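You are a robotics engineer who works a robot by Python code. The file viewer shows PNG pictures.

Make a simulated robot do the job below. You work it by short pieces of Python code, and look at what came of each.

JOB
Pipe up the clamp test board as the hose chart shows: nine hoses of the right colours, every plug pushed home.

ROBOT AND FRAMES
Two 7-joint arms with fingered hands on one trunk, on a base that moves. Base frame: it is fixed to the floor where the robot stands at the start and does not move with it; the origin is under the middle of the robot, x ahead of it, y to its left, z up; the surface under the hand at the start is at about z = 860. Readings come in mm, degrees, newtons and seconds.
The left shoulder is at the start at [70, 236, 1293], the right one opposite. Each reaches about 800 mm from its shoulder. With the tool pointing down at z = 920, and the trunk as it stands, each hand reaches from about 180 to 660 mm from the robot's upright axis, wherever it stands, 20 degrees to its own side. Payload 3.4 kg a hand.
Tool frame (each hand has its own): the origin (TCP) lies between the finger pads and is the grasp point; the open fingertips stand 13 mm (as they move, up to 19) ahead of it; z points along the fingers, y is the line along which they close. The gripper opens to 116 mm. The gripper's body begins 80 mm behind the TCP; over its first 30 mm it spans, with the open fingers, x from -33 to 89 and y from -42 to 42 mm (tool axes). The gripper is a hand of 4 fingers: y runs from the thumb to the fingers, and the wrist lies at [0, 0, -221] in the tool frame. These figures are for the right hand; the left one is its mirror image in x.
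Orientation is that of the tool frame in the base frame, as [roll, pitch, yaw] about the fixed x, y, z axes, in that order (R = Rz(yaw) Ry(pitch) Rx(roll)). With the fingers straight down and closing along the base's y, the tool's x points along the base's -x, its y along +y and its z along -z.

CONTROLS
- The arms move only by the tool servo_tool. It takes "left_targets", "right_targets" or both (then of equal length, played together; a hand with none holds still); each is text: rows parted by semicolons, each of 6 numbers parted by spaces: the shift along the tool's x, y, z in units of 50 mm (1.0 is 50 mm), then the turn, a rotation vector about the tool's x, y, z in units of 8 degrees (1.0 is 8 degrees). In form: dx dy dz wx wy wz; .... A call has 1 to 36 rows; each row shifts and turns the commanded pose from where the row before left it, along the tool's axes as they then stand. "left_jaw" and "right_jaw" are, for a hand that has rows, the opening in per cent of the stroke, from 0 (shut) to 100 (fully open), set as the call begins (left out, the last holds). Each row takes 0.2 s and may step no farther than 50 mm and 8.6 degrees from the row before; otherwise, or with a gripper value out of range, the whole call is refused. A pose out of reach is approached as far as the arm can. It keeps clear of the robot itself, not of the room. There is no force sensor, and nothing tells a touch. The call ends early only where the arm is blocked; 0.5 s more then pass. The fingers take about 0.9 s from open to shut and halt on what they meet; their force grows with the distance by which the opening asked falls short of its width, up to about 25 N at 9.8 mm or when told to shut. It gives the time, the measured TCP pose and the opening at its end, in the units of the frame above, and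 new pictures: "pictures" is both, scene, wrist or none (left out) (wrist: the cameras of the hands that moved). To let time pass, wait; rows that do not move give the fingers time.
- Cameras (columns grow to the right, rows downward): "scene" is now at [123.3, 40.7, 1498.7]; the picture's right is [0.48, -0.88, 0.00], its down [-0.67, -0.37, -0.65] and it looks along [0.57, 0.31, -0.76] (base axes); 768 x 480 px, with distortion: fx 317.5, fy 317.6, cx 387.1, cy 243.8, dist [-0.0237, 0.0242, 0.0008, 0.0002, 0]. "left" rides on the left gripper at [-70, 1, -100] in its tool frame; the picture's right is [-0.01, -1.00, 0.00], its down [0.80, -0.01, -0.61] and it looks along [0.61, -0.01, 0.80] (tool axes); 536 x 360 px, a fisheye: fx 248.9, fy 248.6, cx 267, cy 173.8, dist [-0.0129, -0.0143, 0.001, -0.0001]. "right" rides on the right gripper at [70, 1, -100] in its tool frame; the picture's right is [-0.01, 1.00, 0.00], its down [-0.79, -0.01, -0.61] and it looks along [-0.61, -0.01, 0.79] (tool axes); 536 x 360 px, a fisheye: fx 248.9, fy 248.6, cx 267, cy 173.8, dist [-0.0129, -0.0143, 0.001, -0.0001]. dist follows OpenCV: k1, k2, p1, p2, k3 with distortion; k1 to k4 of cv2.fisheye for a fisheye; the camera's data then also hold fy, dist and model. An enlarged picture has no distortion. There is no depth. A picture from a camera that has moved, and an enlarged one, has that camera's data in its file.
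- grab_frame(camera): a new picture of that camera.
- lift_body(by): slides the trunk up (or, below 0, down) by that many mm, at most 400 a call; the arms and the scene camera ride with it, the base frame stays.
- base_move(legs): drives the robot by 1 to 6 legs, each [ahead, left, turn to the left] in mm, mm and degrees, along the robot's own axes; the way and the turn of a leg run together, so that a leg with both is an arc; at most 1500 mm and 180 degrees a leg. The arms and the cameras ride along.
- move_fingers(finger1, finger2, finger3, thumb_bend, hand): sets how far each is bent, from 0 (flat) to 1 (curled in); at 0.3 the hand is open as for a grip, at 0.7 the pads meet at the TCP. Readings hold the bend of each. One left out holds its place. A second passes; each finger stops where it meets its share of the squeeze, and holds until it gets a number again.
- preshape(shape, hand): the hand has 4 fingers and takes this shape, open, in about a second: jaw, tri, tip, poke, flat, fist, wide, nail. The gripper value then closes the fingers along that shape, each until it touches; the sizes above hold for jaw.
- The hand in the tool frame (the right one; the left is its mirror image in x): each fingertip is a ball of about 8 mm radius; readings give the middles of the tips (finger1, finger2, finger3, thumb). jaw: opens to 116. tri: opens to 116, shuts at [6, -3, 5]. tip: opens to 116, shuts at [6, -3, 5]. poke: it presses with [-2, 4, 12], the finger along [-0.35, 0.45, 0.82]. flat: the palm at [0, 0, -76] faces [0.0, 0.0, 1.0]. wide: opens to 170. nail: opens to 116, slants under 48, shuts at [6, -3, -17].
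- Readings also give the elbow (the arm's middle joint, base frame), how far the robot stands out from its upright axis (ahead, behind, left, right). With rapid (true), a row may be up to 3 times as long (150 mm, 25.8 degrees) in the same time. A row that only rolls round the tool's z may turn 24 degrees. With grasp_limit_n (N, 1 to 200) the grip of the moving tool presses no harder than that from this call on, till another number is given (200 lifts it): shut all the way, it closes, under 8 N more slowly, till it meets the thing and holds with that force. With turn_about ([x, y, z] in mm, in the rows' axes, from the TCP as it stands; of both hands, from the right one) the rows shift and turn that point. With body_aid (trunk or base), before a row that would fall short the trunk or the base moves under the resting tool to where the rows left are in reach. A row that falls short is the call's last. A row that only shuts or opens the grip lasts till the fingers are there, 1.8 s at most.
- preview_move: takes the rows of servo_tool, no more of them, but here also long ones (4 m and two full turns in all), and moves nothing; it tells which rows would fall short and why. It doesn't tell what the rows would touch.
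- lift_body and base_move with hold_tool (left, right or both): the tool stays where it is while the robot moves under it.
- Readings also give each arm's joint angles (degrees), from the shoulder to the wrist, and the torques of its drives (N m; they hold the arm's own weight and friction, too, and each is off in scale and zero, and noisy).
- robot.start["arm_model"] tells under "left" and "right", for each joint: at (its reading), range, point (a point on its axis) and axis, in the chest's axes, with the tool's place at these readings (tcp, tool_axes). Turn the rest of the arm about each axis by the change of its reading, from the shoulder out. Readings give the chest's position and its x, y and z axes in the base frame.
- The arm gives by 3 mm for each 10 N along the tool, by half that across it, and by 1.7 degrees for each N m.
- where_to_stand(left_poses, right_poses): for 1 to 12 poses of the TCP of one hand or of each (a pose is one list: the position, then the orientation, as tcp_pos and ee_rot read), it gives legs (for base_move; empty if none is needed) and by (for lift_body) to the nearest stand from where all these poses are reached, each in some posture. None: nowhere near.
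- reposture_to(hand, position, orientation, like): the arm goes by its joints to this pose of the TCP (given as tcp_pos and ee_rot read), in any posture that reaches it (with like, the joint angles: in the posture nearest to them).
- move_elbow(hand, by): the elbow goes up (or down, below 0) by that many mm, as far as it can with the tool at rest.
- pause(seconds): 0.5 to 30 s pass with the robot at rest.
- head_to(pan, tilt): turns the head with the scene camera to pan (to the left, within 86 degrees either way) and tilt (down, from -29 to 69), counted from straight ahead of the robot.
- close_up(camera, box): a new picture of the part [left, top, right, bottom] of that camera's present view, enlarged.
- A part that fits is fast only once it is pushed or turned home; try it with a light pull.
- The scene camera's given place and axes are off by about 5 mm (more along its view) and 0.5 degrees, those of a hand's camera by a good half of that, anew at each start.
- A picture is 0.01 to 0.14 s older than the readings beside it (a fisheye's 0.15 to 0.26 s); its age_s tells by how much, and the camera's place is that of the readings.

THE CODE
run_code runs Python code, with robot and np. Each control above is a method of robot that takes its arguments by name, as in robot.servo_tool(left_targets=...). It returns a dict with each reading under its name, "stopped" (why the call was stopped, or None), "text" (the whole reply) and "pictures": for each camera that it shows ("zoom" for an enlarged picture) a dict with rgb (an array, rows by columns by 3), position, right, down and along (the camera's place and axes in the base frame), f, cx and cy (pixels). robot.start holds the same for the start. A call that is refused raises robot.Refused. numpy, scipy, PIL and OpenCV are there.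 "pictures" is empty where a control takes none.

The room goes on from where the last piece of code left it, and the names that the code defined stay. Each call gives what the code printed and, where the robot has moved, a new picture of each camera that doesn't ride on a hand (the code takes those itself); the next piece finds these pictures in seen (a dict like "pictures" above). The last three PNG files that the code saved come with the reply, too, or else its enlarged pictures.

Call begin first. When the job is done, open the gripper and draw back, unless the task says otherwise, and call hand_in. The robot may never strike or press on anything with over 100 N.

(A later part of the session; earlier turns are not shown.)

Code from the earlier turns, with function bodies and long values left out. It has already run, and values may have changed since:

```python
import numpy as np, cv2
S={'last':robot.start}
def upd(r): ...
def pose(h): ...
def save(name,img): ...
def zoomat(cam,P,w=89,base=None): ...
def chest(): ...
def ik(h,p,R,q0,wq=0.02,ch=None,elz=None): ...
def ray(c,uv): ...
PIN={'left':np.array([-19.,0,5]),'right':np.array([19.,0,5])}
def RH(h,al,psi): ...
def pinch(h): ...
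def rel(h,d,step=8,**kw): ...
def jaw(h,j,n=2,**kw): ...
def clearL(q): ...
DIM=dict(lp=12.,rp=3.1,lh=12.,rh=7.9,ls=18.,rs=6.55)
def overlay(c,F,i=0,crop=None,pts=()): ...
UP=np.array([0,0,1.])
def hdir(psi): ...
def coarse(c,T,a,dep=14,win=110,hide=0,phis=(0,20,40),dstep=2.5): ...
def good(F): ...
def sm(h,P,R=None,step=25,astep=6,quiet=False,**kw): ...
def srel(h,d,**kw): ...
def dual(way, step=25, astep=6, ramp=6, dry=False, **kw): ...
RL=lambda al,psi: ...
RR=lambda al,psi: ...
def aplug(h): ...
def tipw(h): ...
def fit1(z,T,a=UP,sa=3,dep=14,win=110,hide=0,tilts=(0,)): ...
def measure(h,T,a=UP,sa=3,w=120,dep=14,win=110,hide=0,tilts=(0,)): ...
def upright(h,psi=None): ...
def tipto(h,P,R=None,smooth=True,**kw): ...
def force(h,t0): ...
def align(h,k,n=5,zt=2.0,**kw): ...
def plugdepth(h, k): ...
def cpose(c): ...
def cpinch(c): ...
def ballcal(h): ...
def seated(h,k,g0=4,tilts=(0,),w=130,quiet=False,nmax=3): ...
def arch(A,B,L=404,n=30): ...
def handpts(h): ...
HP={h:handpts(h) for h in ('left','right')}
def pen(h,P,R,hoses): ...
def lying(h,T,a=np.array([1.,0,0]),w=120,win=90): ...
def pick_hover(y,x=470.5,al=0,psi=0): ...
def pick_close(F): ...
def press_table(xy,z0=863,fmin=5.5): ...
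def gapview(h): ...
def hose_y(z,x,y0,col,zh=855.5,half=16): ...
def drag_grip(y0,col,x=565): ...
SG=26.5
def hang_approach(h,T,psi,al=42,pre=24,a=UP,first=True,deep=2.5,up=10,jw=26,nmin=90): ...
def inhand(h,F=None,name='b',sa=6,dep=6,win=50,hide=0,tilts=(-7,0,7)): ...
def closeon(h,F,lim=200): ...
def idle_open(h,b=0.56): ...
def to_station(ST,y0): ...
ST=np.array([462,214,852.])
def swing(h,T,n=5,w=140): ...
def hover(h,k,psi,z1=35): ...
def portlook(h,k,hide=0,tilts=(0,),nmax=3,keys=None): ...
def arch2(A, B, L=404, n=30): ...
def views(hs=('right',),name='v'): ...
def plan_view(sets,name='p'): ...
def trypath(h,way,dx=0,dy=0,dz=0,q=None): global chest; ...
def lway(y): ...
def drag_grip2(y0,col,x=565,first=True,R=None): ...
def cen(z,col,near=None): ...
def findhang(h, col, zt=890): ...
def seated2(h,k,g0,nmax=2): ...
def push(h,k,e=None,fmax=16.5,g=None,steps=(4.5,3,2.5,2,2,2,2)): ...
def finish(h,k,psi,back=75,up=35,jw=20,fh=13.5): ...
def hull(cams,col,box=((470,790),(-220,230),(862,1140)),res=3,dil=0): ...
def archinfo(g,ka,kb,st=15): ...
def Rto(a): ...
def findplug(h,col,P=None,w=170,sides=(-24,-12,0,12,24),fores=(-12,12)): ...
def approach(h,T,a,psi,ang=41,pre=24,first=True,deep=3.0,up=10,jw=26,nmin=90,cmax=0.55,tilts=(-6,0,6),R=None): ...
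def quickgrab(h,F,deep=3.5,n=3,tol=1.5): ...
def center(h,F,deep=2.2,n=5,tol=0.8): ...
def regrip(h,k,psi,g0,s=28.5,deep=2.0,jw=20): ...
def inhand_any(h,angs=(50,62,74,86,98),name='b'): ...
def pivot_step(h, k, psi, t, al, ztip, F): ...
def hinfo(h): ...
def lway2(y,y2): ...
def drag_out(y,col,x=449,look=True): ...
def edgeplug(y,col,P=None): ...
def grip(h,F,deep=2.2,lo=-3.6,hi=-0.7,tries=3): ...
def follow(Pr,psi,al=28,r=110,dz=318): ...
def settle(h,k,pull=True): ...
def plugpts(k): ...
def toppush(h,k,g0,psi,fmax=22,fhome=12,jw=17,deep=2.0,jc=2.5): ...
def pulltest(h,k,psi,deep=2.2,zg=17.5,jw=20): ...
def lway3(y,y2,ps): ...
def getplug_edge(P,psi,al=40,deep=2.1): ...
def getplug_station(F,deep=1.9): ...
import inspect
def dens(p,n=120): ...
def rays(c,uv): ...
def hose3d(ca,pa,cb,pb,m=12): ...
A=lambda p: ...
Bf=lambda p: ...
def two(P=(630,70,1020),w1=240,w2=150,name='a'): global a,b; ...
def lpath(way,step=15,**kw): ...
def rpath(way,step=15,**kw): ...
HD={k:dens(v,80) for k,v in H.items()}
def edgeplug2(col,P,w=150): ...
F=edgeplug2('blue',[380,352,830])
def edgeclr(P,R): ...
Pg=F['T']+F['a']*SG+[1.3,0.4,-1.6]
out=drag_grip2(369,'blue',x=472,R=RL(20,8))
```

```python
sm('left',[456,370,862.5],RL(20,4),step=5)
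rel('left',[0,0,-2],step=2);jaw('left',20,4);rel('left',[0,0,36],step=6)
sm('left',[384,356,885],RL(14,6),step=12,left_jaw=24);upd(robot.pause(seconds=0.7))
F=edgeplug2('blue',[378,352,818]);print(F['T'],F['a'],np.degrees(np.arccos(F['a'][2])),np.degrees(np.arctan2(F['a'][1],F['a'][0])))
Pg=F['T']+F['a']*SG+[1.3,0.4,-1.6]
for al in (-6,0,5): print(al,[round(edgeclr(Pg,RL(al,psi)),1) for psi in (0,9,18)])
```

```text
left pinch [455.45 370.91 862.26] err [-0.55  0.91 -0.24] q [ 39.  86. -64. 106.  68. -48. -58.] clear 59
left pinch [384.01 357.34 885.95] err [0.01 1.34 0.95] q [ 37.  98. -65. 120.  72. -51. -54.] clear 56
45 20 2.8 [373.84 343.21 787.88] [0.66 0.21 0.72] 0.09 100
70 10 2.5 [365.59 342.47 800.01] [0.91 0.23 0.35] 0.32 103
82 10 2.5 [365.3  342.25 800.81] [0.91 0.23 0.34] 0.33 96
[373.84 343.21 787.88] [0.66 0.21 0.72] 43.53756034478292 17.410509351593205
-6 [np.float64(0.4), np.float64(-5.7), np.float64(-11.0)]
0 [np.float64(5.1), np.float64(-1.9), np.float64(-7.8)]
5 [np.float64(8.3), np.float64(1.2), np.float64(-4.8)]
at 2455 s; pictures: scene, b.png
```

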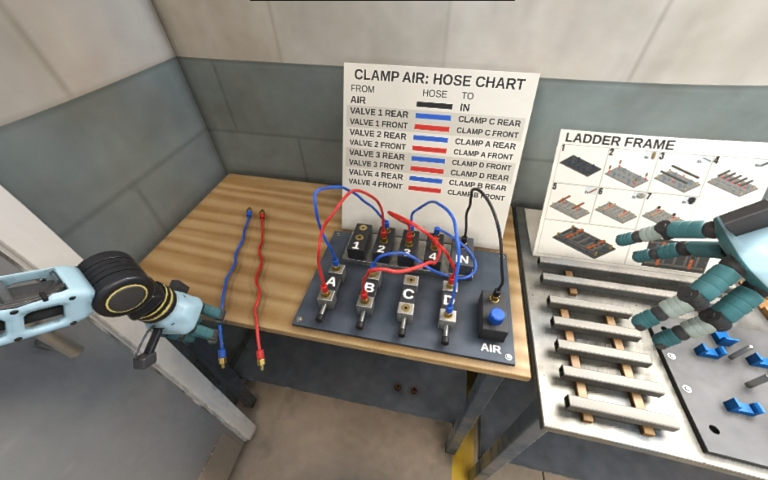

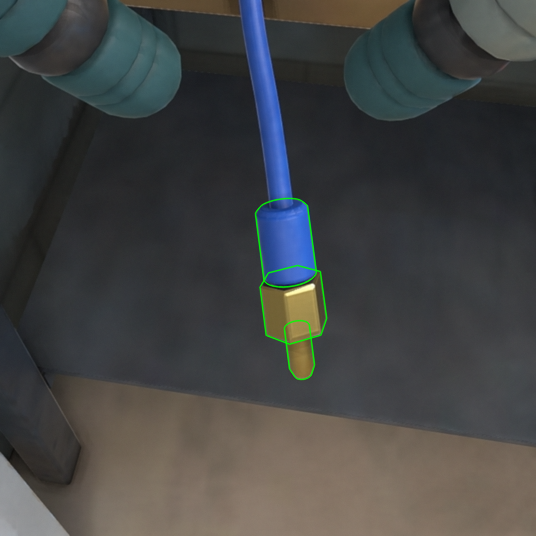

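```python
FB=F;a_=F['a'];cp,cR=chest()
for ang in (44,48,52):
  for p0 in (-10,0,8):
    R=Rto(a_)@RH('left',ang,p0);d=np.cross(R[:,1],a_);d*=np.sign(d@R[:,2]);Pg=F['T']+a_*SG+2.1*d
    q,e=ik('left',Pg-R@PIN['left'],R,np.array(S['last']['left_joint angles']))
    print(ang,p0,'edge %.1f'%edgeclr(Pg,R),'z',R[:,2],q.round(),'%.1f'%e,'door %.0f'%clearL(q))
```

```text
44 -10 edge 4.4 z [ 0.05 -0.32 -0.95] [ 32.  80. -63.  89. 103. -56. -95.] 0.0 door 31
44 0 edge 2.9 z [ 0.05 -0.2  -0.98] [ 35.  80. -65.  93.  92. -56. -78.] 0.0 door 45
44 8 edge -1.9 z [ 0.04 -0.11 -0.99] [ 36.  79. -67.  96.  83. -58. -64.] 0.0 door 56
48 -10 edge 7.0 z [ 0.12 -0.32 -0.94] [ 31.  83. -64.  92. 105. -49. -96.] 0.0 door 29
48 0 edge 5.6 z [ 0.12 -0.2  -0.97] [ 33.  83. -66.  97.  91. -49. -76.] 0.0 door 47
48 8 edge 0.6 z [ 0.1  -0.09 -0.99] [ 35.  82. -67. 100.  81. -53. -62.] 0.0 door 59
52 -10 edge 8.8 z [ 0.19 -0.32 -0.93] [ 30.  86. -66.  95. 107. -42. -97.] 0.0 door 29
52 0 edge 6.8 z [ 0.19 -0.19 -0.96] [ 32.  86. -68. 100.  89. -43. -74.] 0.0 door 49
52 8 edge 3.3 z [ 0.17 -0.08 -0.98] [ 33.  85. -68. 103.  77. -47. -58.] 0.0 door 60
at 2455 s; pictures: none, as the robot has not moved
```

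```python
R=Rto(a_)@RH('left',48,-2);d=np.cross(R[:,1],a_);d*=np.sign(d@R[:,2]);Pg=FB['T']+a_*SG
sm('left',Pg+[-14,0,48],R,step=12,left_jaw=22);sm('left',Pg-17*d+[0,0,3],R,step=8);upd(robot.pause(seconds=0.6))
z,F=measure('left',FB['T'],a_,w=110,sa=5,dep=10,tilts=(-6,0,6));print(F['T'],F['a'],F['cost'],F['ne'])
if F['cost']<0.5:
    ok,F=grip('left',F,deep=2.1);print(ok,hinfo('left'))
views(('left',))
```

```text
left pinch [378.03 347.13 855.07] err [ 0.78 -1.54 -0.02] q [ 36.  92. -66. 106.  96. -51. -78.] clear 46
left pinch [378.72 349.93 820.6 ] err [ 0.25 -0.66 -0.53] q [ 34.  88. -68. 102.  95. -48. -80.] clear 43
[374.27 343.47 787.83] [0.66 0.21 0.73] 0.17573421485854282 192
ahead,left,up [18.71  3.8  -2.98] side -0.1 [374.22 343.57 788.04] cost 0.22 174
ahead,left,up [-1.45  1.02 -0.37] side -0.1 [374.45 343.61 787.29] cost 0.25 204
ahead,left,up [-1.49 -0.21 -0.14] side -0.1 [374.64 343.86 787.27] cost 0.17 204
ahead,left,up [-2.62 -0.41 -0.19] side 0.0 [374.27 344.22 788.63] cost 0.21 207
ahead,left,up [-3.13  0.22  0.72] side -0.2 [374.38 343.42 787.06] cost 0.26 209
ahead,left,up [-1.25 -0.2  -0.41] side -0.1 [374.58 343.87 787.47] cost 0.22 203
ahead,left,up [-1.63 -0.65  0.04] side -0.1 [373.95 344.24 787.13] cost 0.26 207
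ahead,left,up [-2.69  0.16 -0.16] side -0.1 [374.56 342.84 786.14] cost 0.21 207
False angle 54.8 s 29.7 out -0.1 lat 2.5
at 2468 s; pictures: scene, a.png, v.png
```

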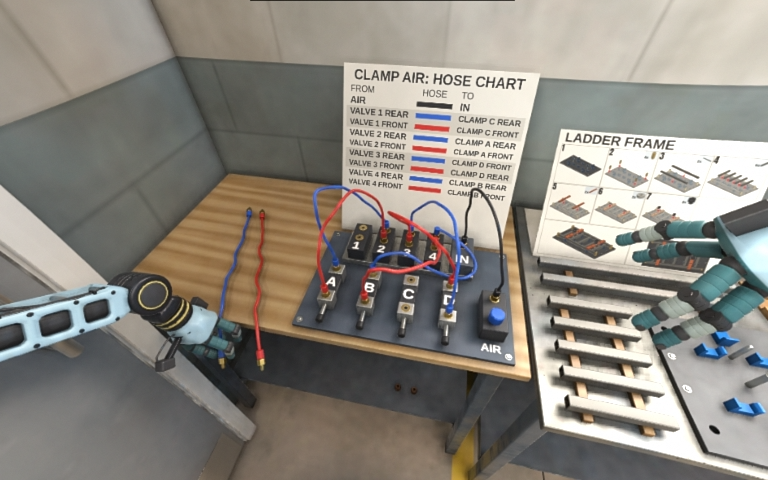

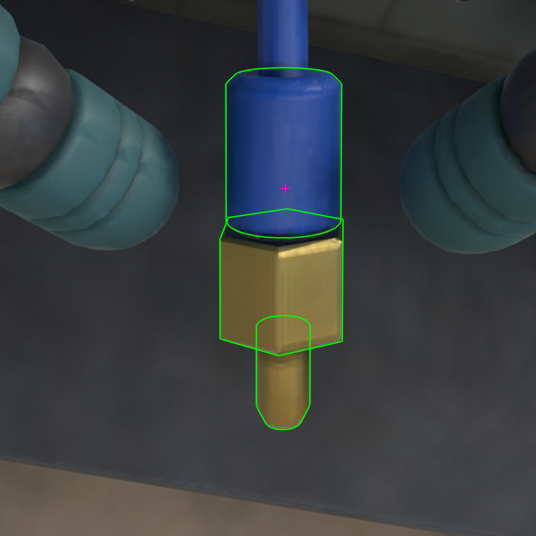

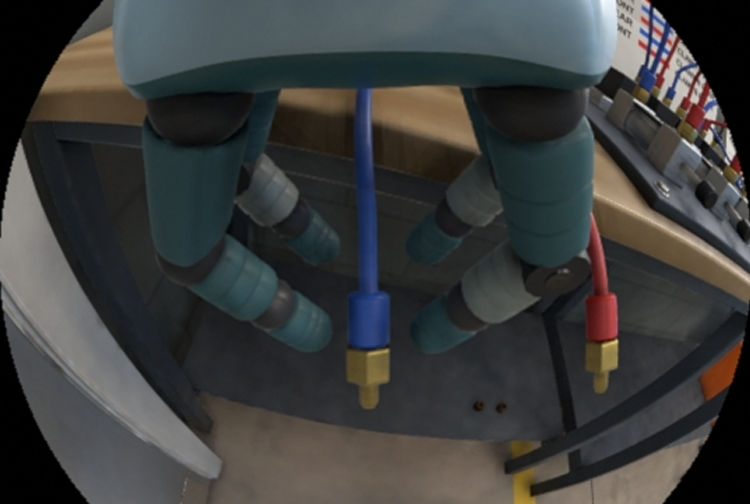

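```python
def shut(h,F):
    jaw(h,17,3);jaw(h,0,1,grasp_limit_n=200);upd(robot.pause(seconds=1.0));z,F=inhand(h,F,dep=8,win=80)
    if F['cost']>0.4: upd(robot.pause(seconds=0.5));z,F=inhand(h,F,dep=8,win=80,tilts=(-5,0,5))
    return z,F
z,F=shut('left',F);print(hinfo('left'));views(('left',))
```

```text
left in hand: angle 49.2 side 0.1 s 25.9 out -3.7 lat 1.8 cost 0.12 148
angle 49.2 s 25.9 out -3.7 lat 1.8
at 2471 s; pictures: scene, b.png, v.png
```

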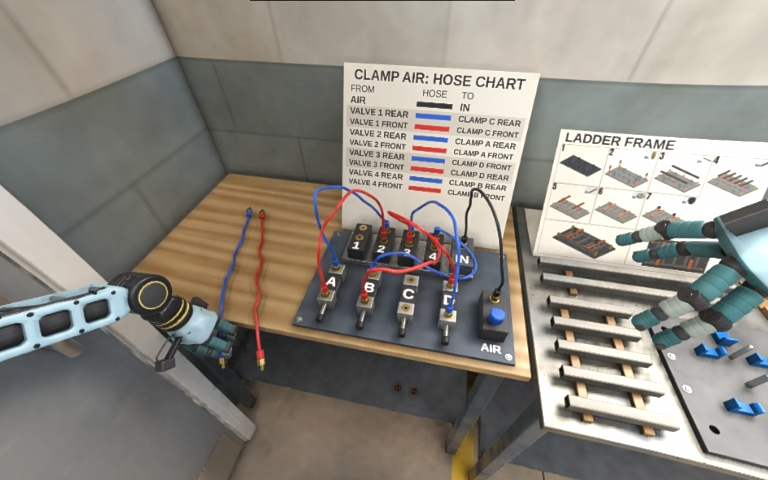

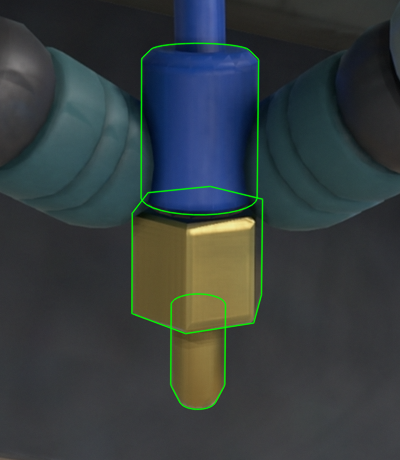

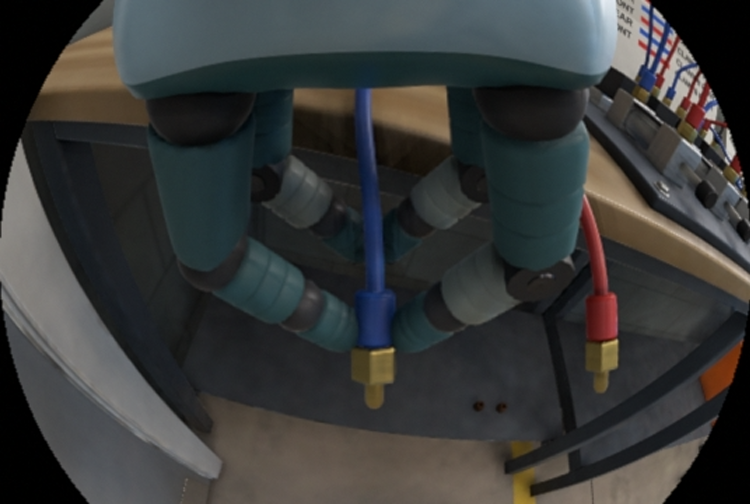

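```python
jaw('left',22,4);upd(robot.pause(seconds=0.6));z,F=measure('left',F['T'],F['a'],sa=6,dep=10,tilts=(-6,0,6))
ok,F=center('left',F,deep=1.8,tol=0.55,n=5);print(ok)
z,F=shut('left',F);print(hinfo('left'))
```

```text
ahead,left,up [-2.83  0.32 -0.06] side -0.1 [374.52 342.89 786.15] cost 0.28 208
ahead,left,up [-1.68  0.68  0.02] side 0.1 [373.86 342.11 786.59] cost 0.34 206
True
left in hand: angle 49.5 side 1.3 s 25.8 out -2.2 lat 1.1 cost 0.29 152
angle 49.5 s 25.8 out -2.2 lat 1.1
at 2479 s; pictures: scene, a.png, b.png
```

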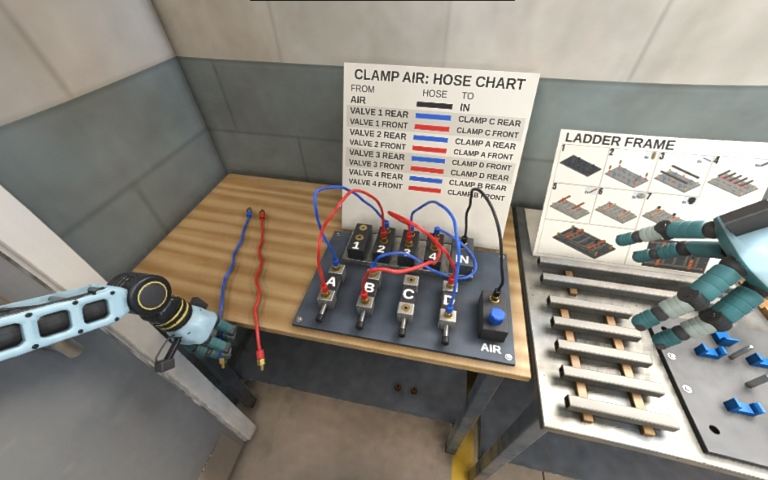

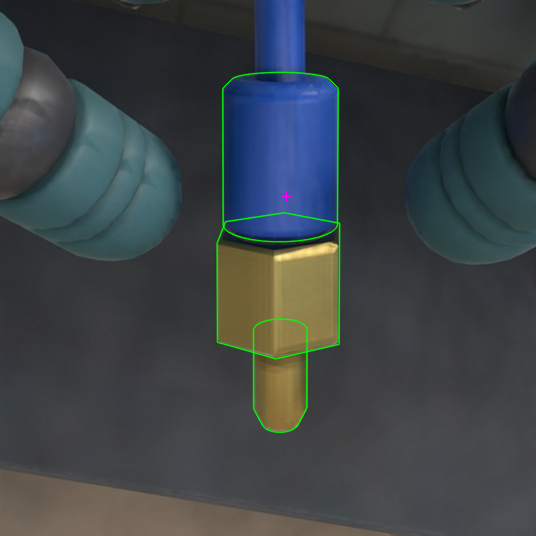

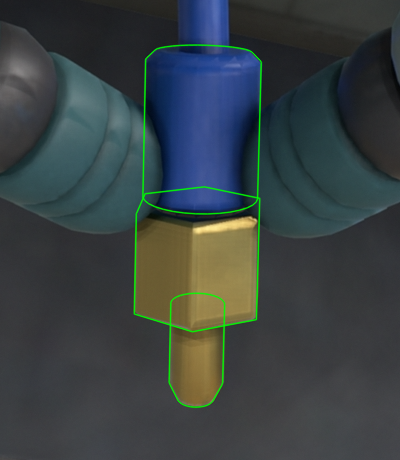

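```python
cp,cR=chest();R0=pose('left')[1];P0=pinch('left')
way=[(P0+[-8,0,25],R0),(P0+[-4,0,80],R0),([440,362,990],RL(10,8)),([495,378,1110],RL(18,10)),([515,385,1200],RL(24,8)),([515,380,1258],RL(26,5))]
way2=[([450,310,1258],RL(26,-12)),([384,252,1250],RL(26,-25))]
trypath('left',way+way2);print(ST)
```

```text
[384. 352. 828.] [ 34.  88. -67. 100.  95. -50. -80.] 0.0 41 [ 119.  438. 1211.]
   [388. 352. 883.] [ 38.  93. -63. 106.  98. -56. -78.] 0.0 40 [ 106.  440. 1234.]
   [440 362 990] [ 50.  88. -53. 109.  83. -79. -61.] 0.0 58 [ 126.  438. 1227.]
   [ 495  378 1110] [ 66.  78. -45.  99.  80. -95. -63.] 0.0 53 [ 166.  430. 1222.]
   [ 515  385 1200] [  79.   71.  -43.   91.   76. -105.  -69.] 0.0 56 [ 199.  418. 1234.]
   [ 515  380 1258] [  88.   65.  -42.   85.   74. -112.  -74.] 0.0 57 [ 222.  406. 1252.]
   [ 450  310 1258] [  84.   74.  -37.  105.   92. -111.  -72.] 0.0 72 [ 184.  424. 1248.]
   [ 384  252 1250] [  83.   82.  -34.  120.  108. -107.  -71.] 0.0 61 [ 145.  435. 1252.]
[462. 214. 852.]
at 2479 s; pictures: none, as the robot has not moved
```

```python
lpath(way[:3],step=12);z,F=inhand('left',name=None,tilts=(-8,0,8))
lpath(way[3:],step=14);z,F=inhand('left',name=None,tilts=(-8,0,8));views(('left',))
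```

```text
max span 752 rows 22
L [439.98 361.98 990.73] [-0.02 -0.02  0.73] [ 47.  88. -49. 110.  83. -80. -61.] clear 57 
R [ 443.91 -329.13 1119.21] [-0.1 -0.1  0. ] [ 50.  77. -31. 113. -65.  86.  46.]
left in hand: angle 55.2 side 0.0 s 26.2 out -0.5 lat 0.5 cost 0.09 151
max span 726 rows 26
L [ 515.69  380.08 1258.77] [0.69 0.08 0.77] [  87.   65.  -40.   86.   74. -112.  -74.] clear 58 
R [ 444.11 -329.13 1119.11] [ 0.2  0.  -0.1] [ 48.  76. -29. 113. -66.  87.  46.]
left in hand: angle 56.6 side 0.3 s 26.2 out -0.3 lat 1.0 cost 0.26 151
at 2493 s; pictures: scene, v.png
```

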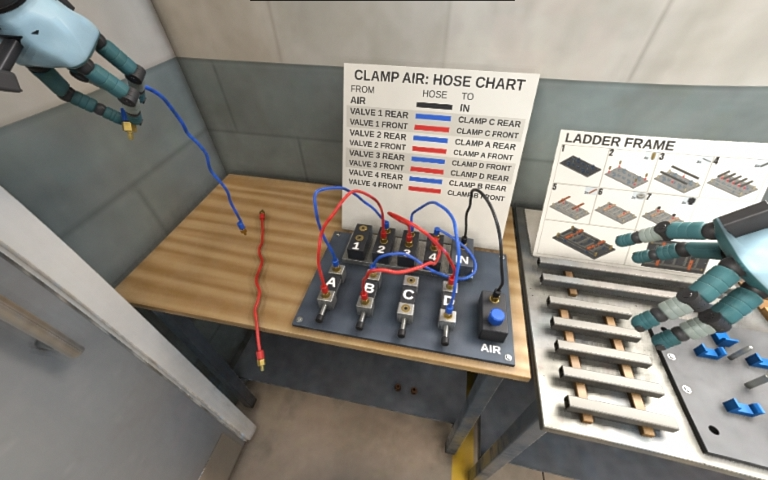

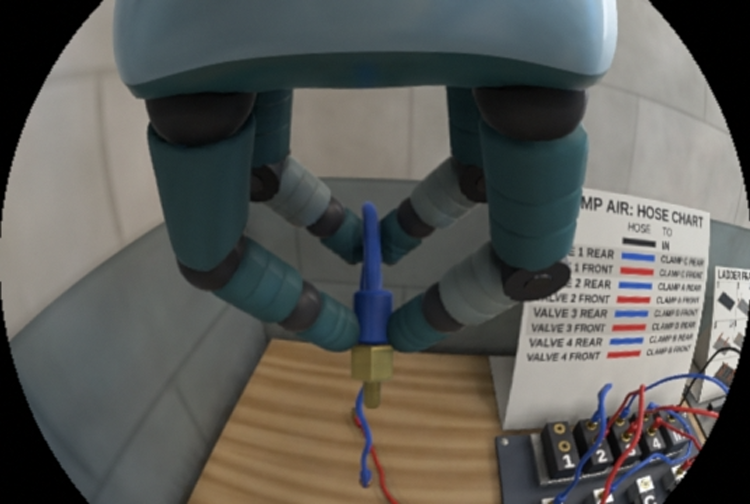

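```python
lpath(way2,step=12,ramp=8)
rpath([([425,-100,1095],RR(38,48)),([412,50,1060],RR(38,48)),([425,140,960],RR(38,48))],step=20,right_jaw=30)
upd(robot.pause(seconds=2))
z,F=inhand('left',name=None,tilts=(-8,0,8));views(('left','right'))
```

```text
max span 726 rows 23
L [ 384.22  253.68 1248.98] [ 0.22  1.68 -1.02] [  84.   83.  -35.  121.  109. -107.  -71.] clear 62 
R [ 444.11 -329.23 1119.11] [ 0.  -0.1  0. ] [ 49.  76. -29. 113. -66.  87.  46.]
max span 600 rows 32
L [ 383.82  255.08 1248.48] [-0.4  1.4 -0.5] [  84.   83.  -35.  121.  109. -107.  -71.] clear 60 
R [426.64 139.54 959.16] [ 1.64 -0.46 -0.84] [  62.   -4.  -82.   93. -146.   73.  136.]
left in hand: angle 63.6 side -0.7 s 26.6 out -0.4 lat 1.2 cost 0.36 189
at 2512 s; pictures: scene, v.png
```

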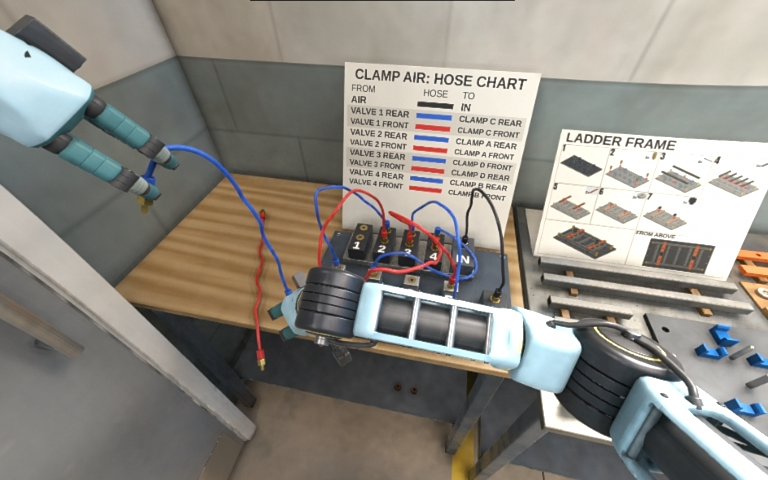

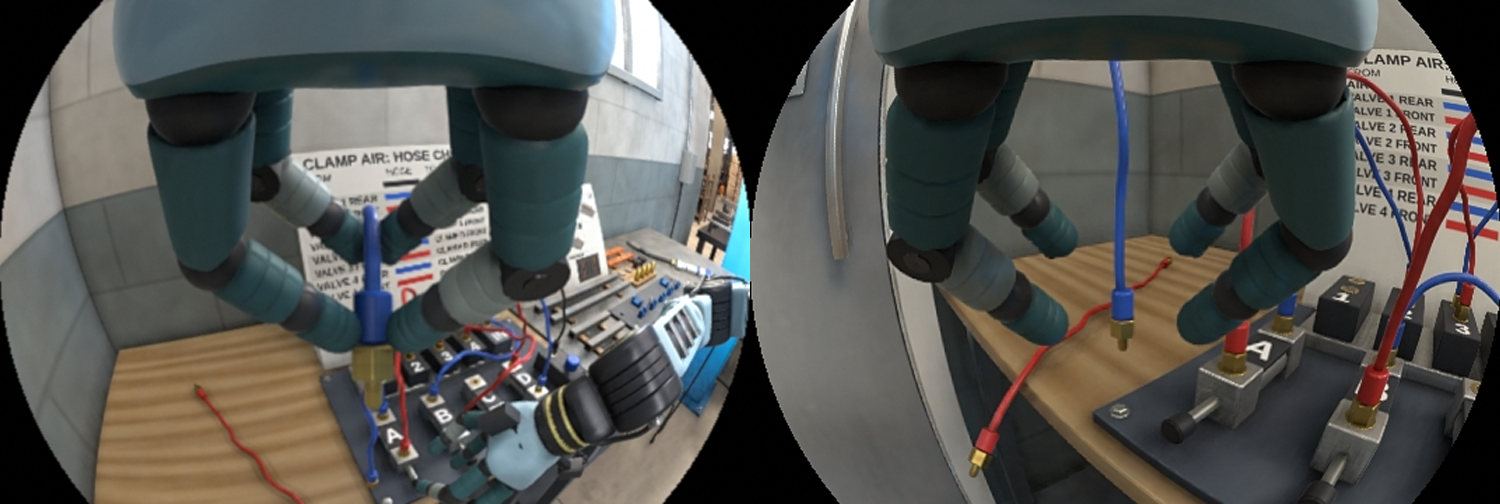

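```python
z,F=findplug('right','blue',P=[478,200,915],w=110,sides=(-12,0,12));save('a',overlay(z,F))
m,amp=swing('right',F['T'],n=3);print(m,amp)
print(pen('right',m+UP*SG,RR(39,48),[HD['V2F']]))
for t in [(-8,0,8),(-14,-7,0)]:
    z2,F2=inhand('left',name='b',tilts=t)
```

```text
plug [487.85 208.07 898.1 ] [-0.01 -0.01  1.  ] 0.07 118
  2512.3 [488.14 209.65 897.56] 0.07 88
  2513.0 [488.49 208.7  897.67] 0.06 91
  2514.1 [488.38 208.92 897.67] 0.05 91
[488.31 209.17 897.62] [0.18 0.48 0.05]
-9.52340540047804
left in hand: angle 62.6 side -0.8 s 26.6 out -0.2 lat 1.2 cost 0.36 186
left in hand: angle 58.7 side -0.7 s 26.5 out -0.0 lat 1.2 cost 0.26 147
at 2514 s; pictures: scene, a.png, b.png
```

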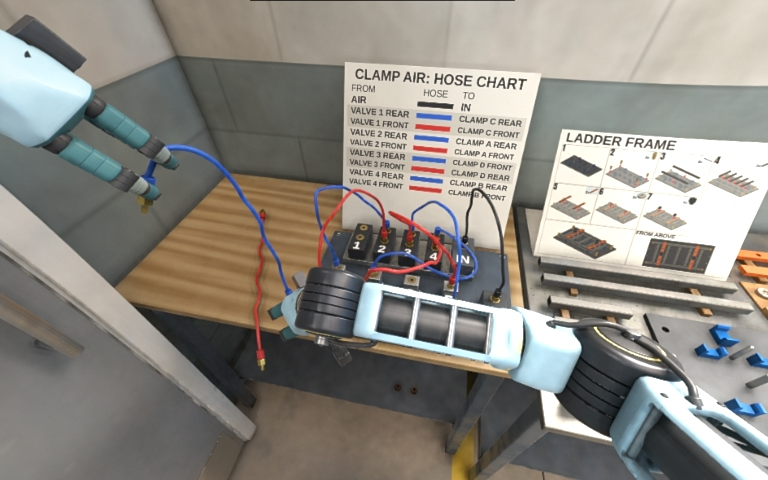

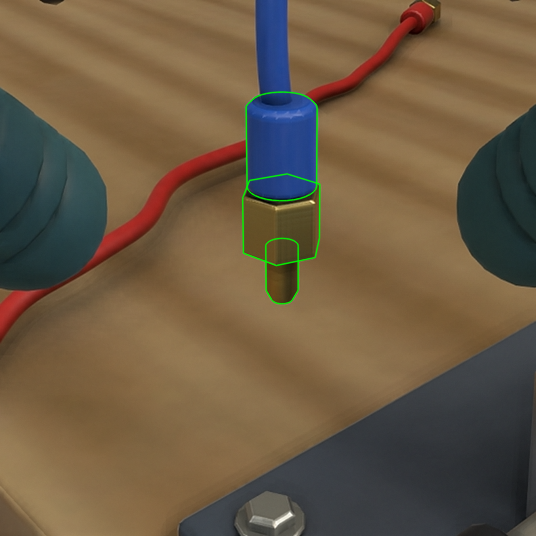

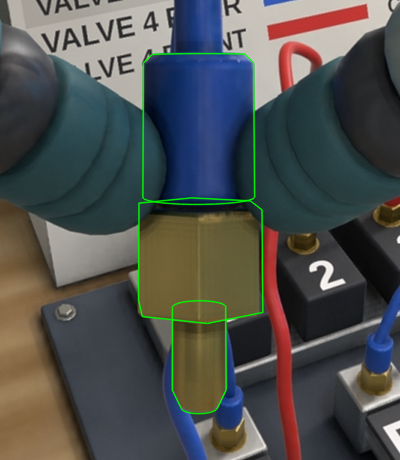

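```python
ok,F=getplug_station(F);print(ok,hinfo('right'))
```

```text
2514.4 [488.51 209.11 897.5 ] 0.04 90
  2515.1 [488.4  208.98 897.6 ] 0.04 90
  2516.2 [488.37 208.95 897.61] 0.05 91
[488.44 209.03 897.56] [0.07 0.08 0.06]
right pinch [476.73 195.88 928.47] err [-1.   -1.26  1.41] q [  62.  -18.  -82.   65. -144.   60.  128.] 
ahead,left,up [15.64  0.34 -3.96] side 0.1 [486.28 207.64 897.  ] cost 0.06 177
ahead,left,up [-2.01 -0.8  -0.2 ] side 0.1 [489.05 208.64 897.86] cost 0.07 197
right in hand: angle 34.2 side 2.7 s 25.7 out -1.9 lat 0.8 cost 0.18 151
True
True angle 34.2 s 25.7 out -1.9 lat 0.8
at 2526 s; pictures: scene, a.png, b.png
```

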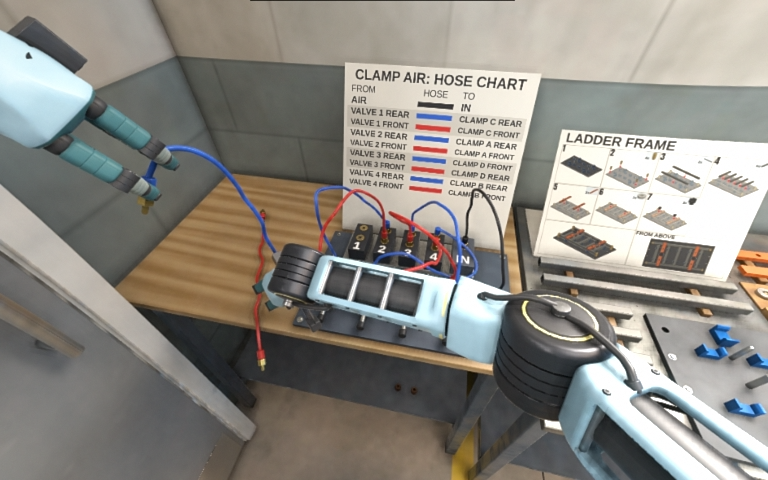

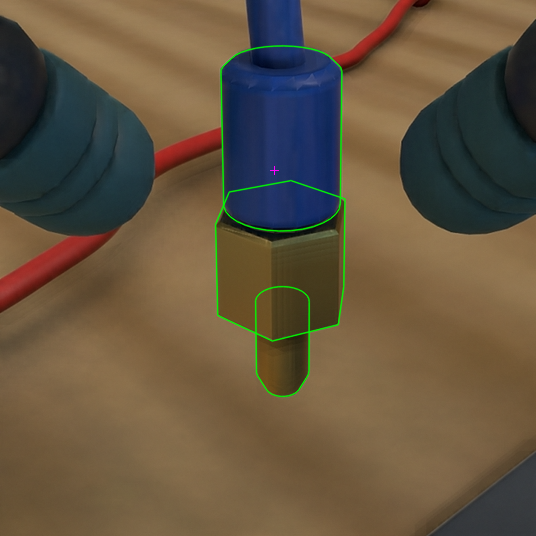

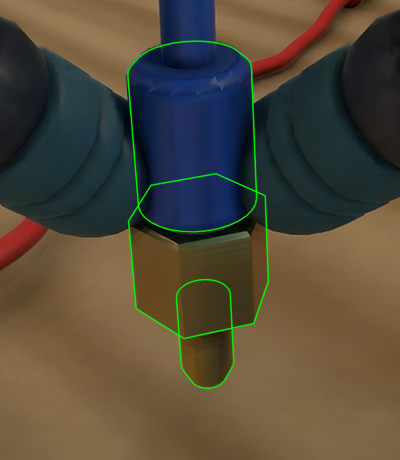

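```python
z,F=inhand('right',name=None,tilts=(-6,0,6));cp,cR=chest()
WY=[([370,268,1300],RL(28,-35),[455,188,1000],RR(36,45)),
([395,200,1350],RL(34,-48),[438,100,1075],RR(36,35)),
([440,125,1358],RL(34,-55),[480,20,1090],RR(36,20)),
([490,100,1358],RL(34,-55),[535,2,1085],RR(36,10)),
([495,95,1312],RL(32,-55),[538,-2,1010],RR(36,8)),
([520,80,1282],RL(30,-55),[570,-18,975],RR(36,6)),
([535,72,1262],RL(30,-55),[591,-25,955],RR(36,5))]
trypath('left',[(w[0],w[1]) for w in WY]);trypath('right',[(w[2],w[3]) for w in WY]+[([591,-25,912],RR(36,5)),([591,-25,912],RR(44,5))])
for w in WY: print({k:int(pen('right',np.array(w[2],float),w[3],[v])) for k,v in HD.items()})
```

```text
right in hand: angle 33.5 side 1.7 s 25.8 out -2.1 lat 0.4 cost 0.12 154
   [ 370  268 1300] [  93.   79.  -36.  111.  114. -114.  -81.] 0.0 63 [ 158.  433. 1262.]
   [ 395  200 1350] [ 101.   62.  -37.  103.  114. -114.  -82.] 0.0 59 [ 225.  402. 1284.]
   [ 440  125 1358] [ 104.   47.  -43.   95.  108. -110.  -84.] 0.0 79 [ 278.  355. 1303.]
   [ 490  100 1358] [ 105.   39.  -48.   85.  102. -108.  -89.] 0.0 106 [ 301.  326. 1312.]
   [ 495   95 1312] [ 100.   42.  -49.   92.  101. -105.  -88.] 0.0 94 [ 300.  336. 1289.]
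   [ 520   80 1282] [  97.   39.  -52.   89.   97. -102.  -90.] 0.0 106 [ 311.  324. 1281.]
   [ 535   72 1262] [  95.   38.  -54.   89.   95. -100.  -91.] 0.0 110 [ 315.  320. 1272.]
   [ 455  188 1000] [  79.  -17.  -87.   73. -128.   67.  139.] 0.0  [ 339. -198. 1186.]
   [ 438  100 1075] [  85.   -2.  -80.   98. -126.   84.  153.] 0.0  [ 361. -267. 1214.]
   [ 480   20 1090] [  86.    9.  -78.  104. -126.   91.  161.] 0.0  [ 364. -318. 1220.]
   [ 535    2 1085] [  86.    8.  -79.   93. -128.   90.  162.] 0.0  [ 364. -312. 1221.]
   [ 538   -2 1010] [  79.    8.  -85.   93. -135.   85.  166.] 0.0  [ 360. -316. 1187.]
   [570 -18 975] [  77.    9.  -87.   87. -138.   79.  165.] 0.0  [ 357. -319. 1174.]
   [591 -25 955] [  75.    8.  -88.   81. -138.   75.  163.] 0.0  [ 356. -315. 1167.]
   [591 -25 912] [  72.    7.  -91.   77. -142.   71.  164.] 0.0  [ 351. -310. 1148.]
   [591 -25 912] [  69.    9.  -92.   83. -154.   71.  171.] 0.0  [ 346. -320. 1136.]
{'V2R': -86, 'V2F': -50, 'V4F': -86, 'V3F': -173, 'V4R': -162, 'V3R': -249}
{'V2R': -131, 'V2F': -99, 'V4F': -68, 'V3F': -133, 'V4R': -190, 'V3R': -189}
{'V2R': -144, 'V2F': -107, 'V4F': -44, 'V3F': -68, 'V4R': -166, 'V3R': -121}
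{'V2R': -129, 'V2F': -86, 'V4F': -50, 'V3F': -25, 'V4R': -132, 'V3R': -79}
{'V2R': -117, 'V2F': -77, 'V4F': 4, 'V3F': -1, 'V4R': -71, 'V3R': -46}
{'V2R': -113, 'V2F': -85, 'V4F': 10, 'V3F': 7, 'V4R': -26, 'V3R': -34}
{'V2R': -100, 'V2F': -72, 'V4F': 9, 'V3F': 13, 'V4R': -6, 'V3R': -32}
at 2526 s; pictures: 5045_zoom.png
```

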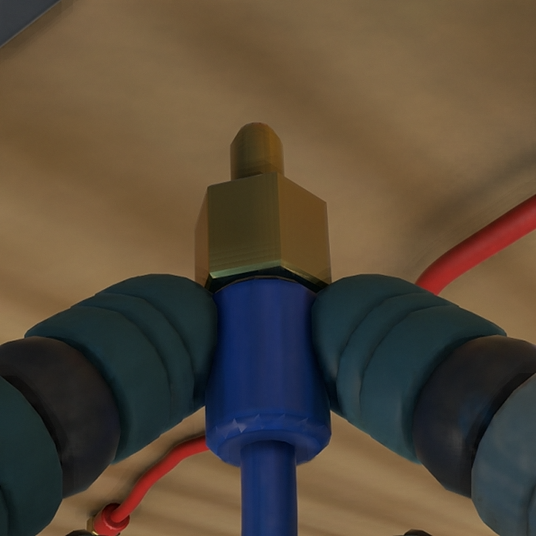

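```python
WY[3]=([490,100,1358],RL(34,-55),[533,2,1085],RR(35,15))
dual(WY[:4],step=14)
z,F=inhand('right',name=None,tilts=(-6,0,6));z,F=inhand('left',name=None,tilts=(-8,0,8));views(('left','right'))
```

```text
max span 343 rows 30
L [ 489.8    96.45 1357.55] [-0.2  -3.55 -0.45] [ 109.   41.  -53.   86.  105. -105.  -89.] clear 104 
R [ 531.61    1.44 1083.43] [-1.39 -0.56 -1.57] [  86.   10.  -78.   96. -126.   88.  158.]
right in hand: angle 34.9 side 0.6 s 26.2 out -1.9 lat 0.4 cost 0.14 139
left in hand: angle 66.0 side -1.0 s 26.7 out 0.1 lat 1.0 cost 0.43 186
at 2533 s; pictures: scene, v.png
```

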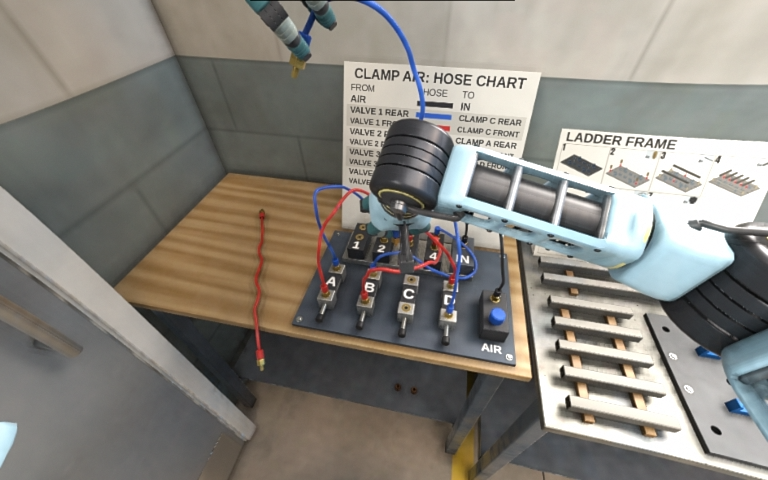

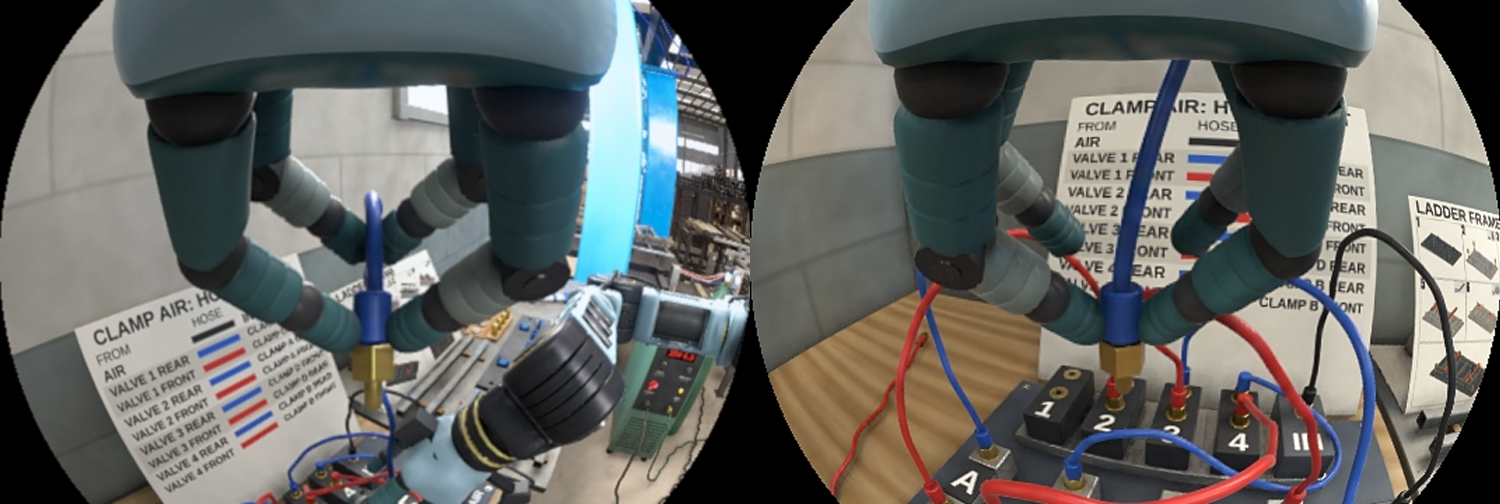

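```python
dual([([500,95,1315],RL(32,-55),[536,0,1005],RR(35,14))],step=10)
z,F=inhand('right',name=None,tilts=(-6,0,6));views(('left','right'))
```

```text
max span 326 rows 13
L [ 499.66   95.35 1314.47] [-0.34  0.35 -0.53] [ 104.   44.  -55.   91.  104. -102.  -90.] clear 93 
R [ 537.06    0.53 1006.89] [1.06 0.53 1.89] [  79.   10.  -84.   95. -133.   82.  161.]
right in hand: angle 34.0 side 0.6 s 25.9 out -2.0 lat 0.2 cost 0.16 130
at 2536 s; pictures: scene, v.png
```

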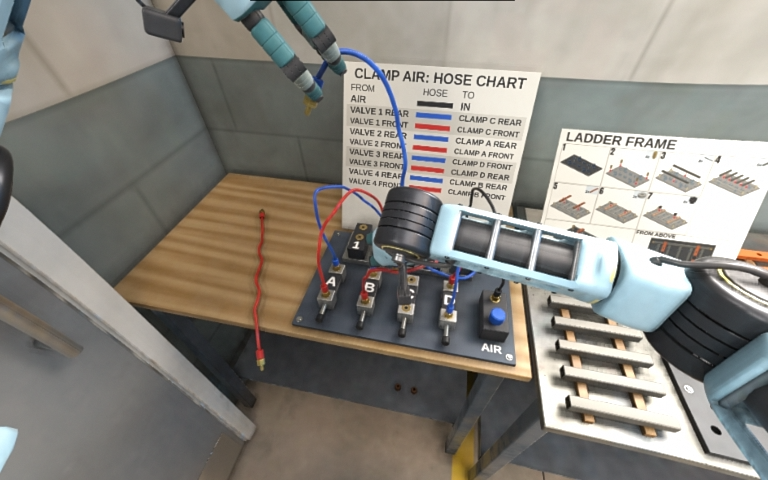

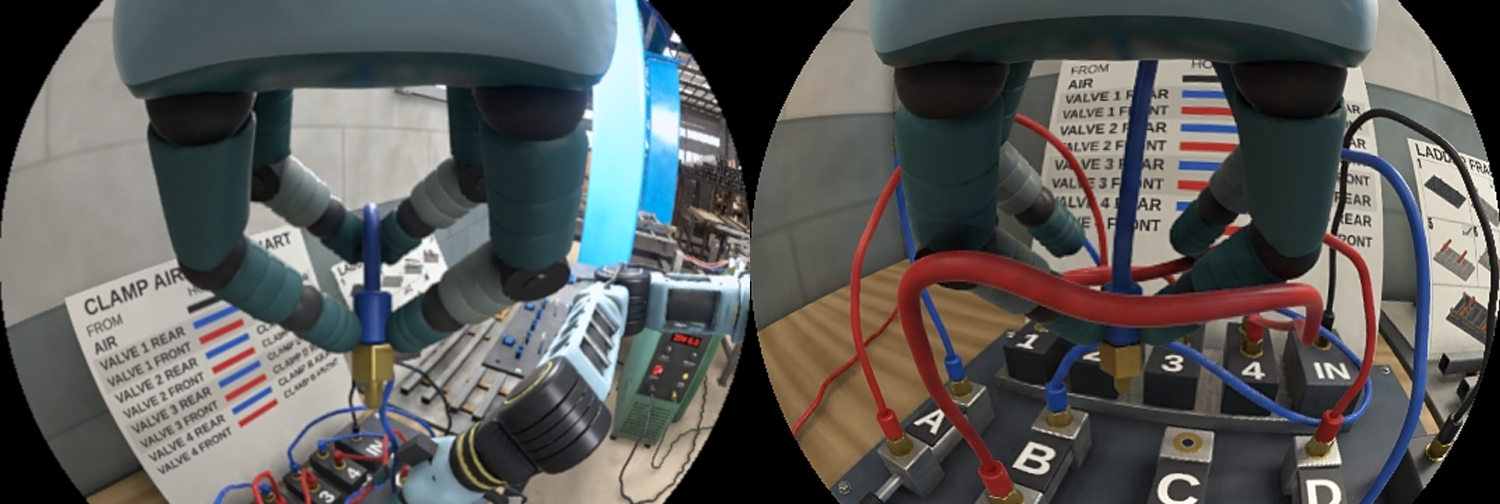

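```python
dual([([520,82,1285],RL(30,-55),[560,-15,968],RR(35,14)),([535,72,1265],RL(30,-55),[586,-24,950],RR(35,14))],step=8)
z,F=inhand('right',name=None,tilts=(-6,0,6));views(('left','right'))
```

```text
max span 333 rows 16
L [ 534.65   71.61 1265.48] [-0.35 -0.39  0.48] [100.  40. -59.  89.  99. -97. -91.] clear 106 
R [585.35 -24.28 947.91] [-0.65 -0.28 -2.09] [  75.   12.  -88.   85. -136.   70.  155.]
right in hand: angle 33.5 side 0.5 s 25.8 out -2.4 lat 0.5 cost 0.18 140
at 2540 s; pictures: scene, v.png
```

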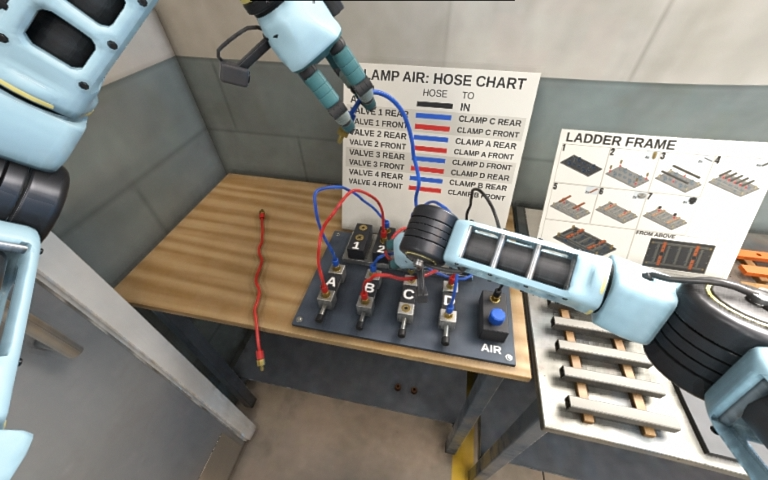

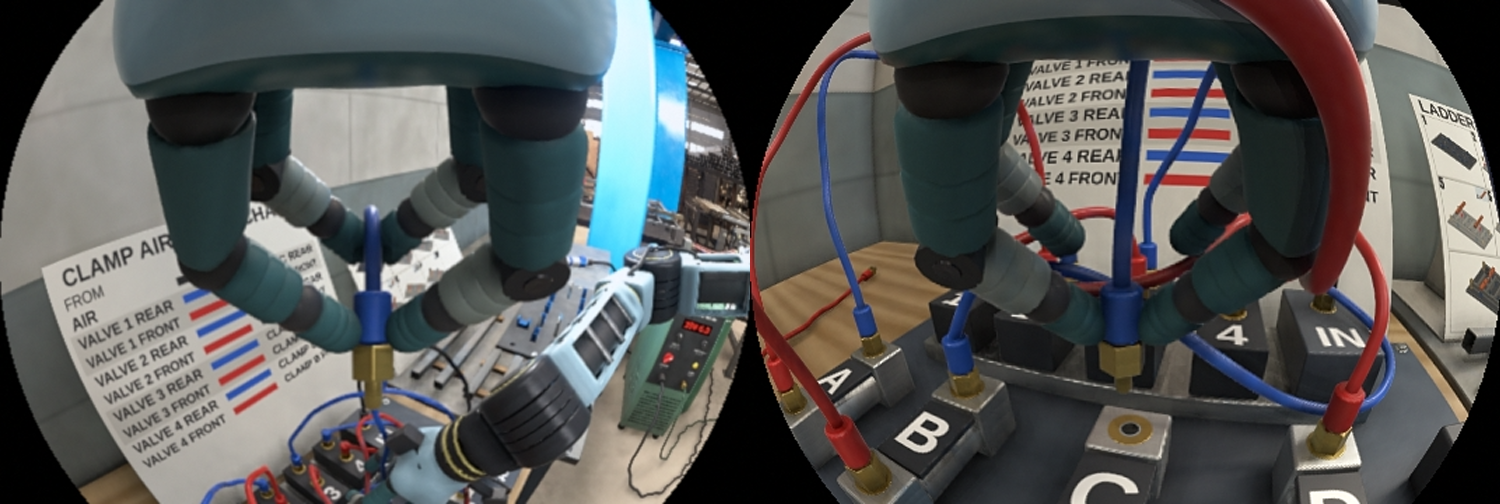

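```python
ok,e,F=hover('right','CR',14,z1=20);print(ok,e,hinfo('right'));views(('right',))
```

```text
right pinch [593.28 -25.07 943.93] err [-0.18 -0.16  2.02] q [  75.   11.  -87.   81. -134.   69.  152.] 
right in hand: angle 33.6 side 0.7 s 25.6 out -2.3 lat 0.4 cost 0.13 139
right pinch [592.98 -24.57 930.83] err [-0.38  0.25  2.07] q [  73.   10.  -88.   80. -135.   68.  153.] 
tip-port [2.12 0.85 5.74] axis [0.   0.01 1.  ] cost 0.17 123 ['CR'] res 0.00
tip-port [-1.06 -0.87  2.18] axis [-0.    0.01  1.  ] cost 0.18 125 ['CR'] res 0.00
tip-port [-0.12 -0.09  2.12] axis [-0.01  0.01  1.  ] cost 0.19 123 ['CR'] res 0.00
True [-0.12 -0.09  2.12] angle 33.3 s 25.6 out -2.2 lat 0.4
at 2548 s; pictures: scene, a.png, v.png
```

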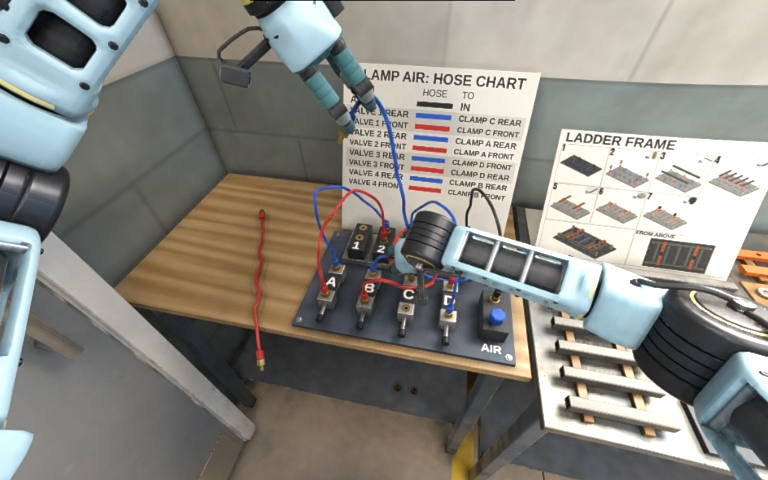

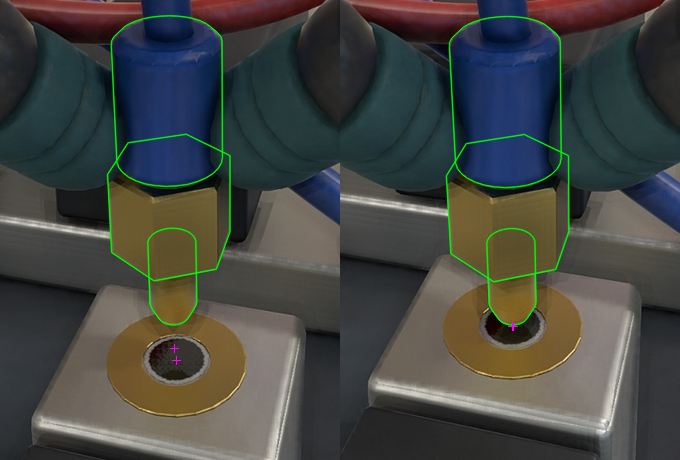

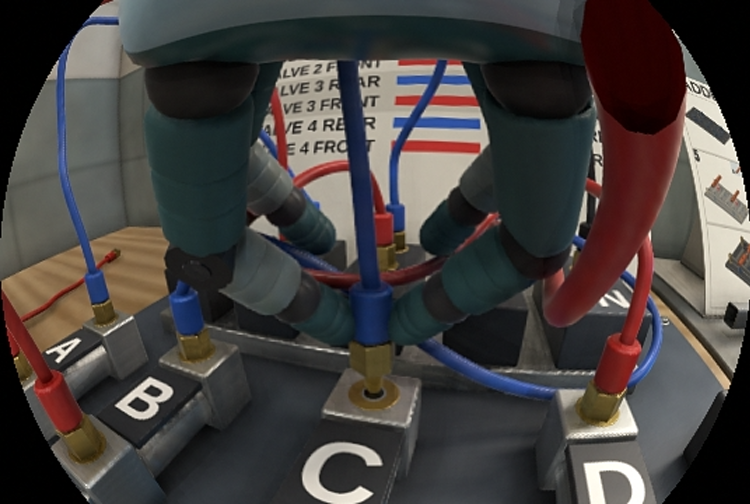

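```python
srel('left',[4,-6,-26],step=8)
ok,e,F=align('right','CR');print(ok,e)
if ok: home,f,g=push('right','CR',e);print(home,f,g)
```

```text
left pinch [ 538.86   65.54 1239.8 ] err [0.21 0.03 0.72] q [ 96.  41. -60.  92.  97. -94. -90.] clear 102
tip-port [-0.41  0.08  1.53] axis [0.02 0.   1.  ] cost 0.21 125 ['CR'] res 0.00
True [-0.41  0.08  1.53]
down 6.5 gap 8.5 s 26.2 foot [-1.58 -0.3 ] axis [-0.02  0.01] pinch [0.94 0.53] force [-0.11 -1.31  4.02] cost 0.27 97
down 4.5 gap 6.2 s 25.1 foot [-0.39  0.05] axis [-0.02  0.01] pinch [2.22 0.81] force [1.26 0.95 6.06] cost 0.22 99
down 3.0 gap 3.4 s 25.7 foot [-1.54  0.82] axis [-0.03  0.  ] pinch [0.71 1.49] force [-0.07 -0.53 10.22] cost 0.23 102
down 2.5 gap 0.9 s 25.6 foot [-1.27  0.01] axis [-0.04  0.  ] pinch [0.71 1.07] force [1.43 0.88 7.95] cost 0.21 100
down 2.0 gap -1.6 s 26.1 foot [-2.33  1.1 ] axis [-0.03  0.01] pinch [0.2  1.62] force [-0.35 -2.11  9.91] cost 0.15 101
True [-0.35 -2.11  9.91] -1.5910444165862145
at 2558 s; pictures: scene, a.png
```

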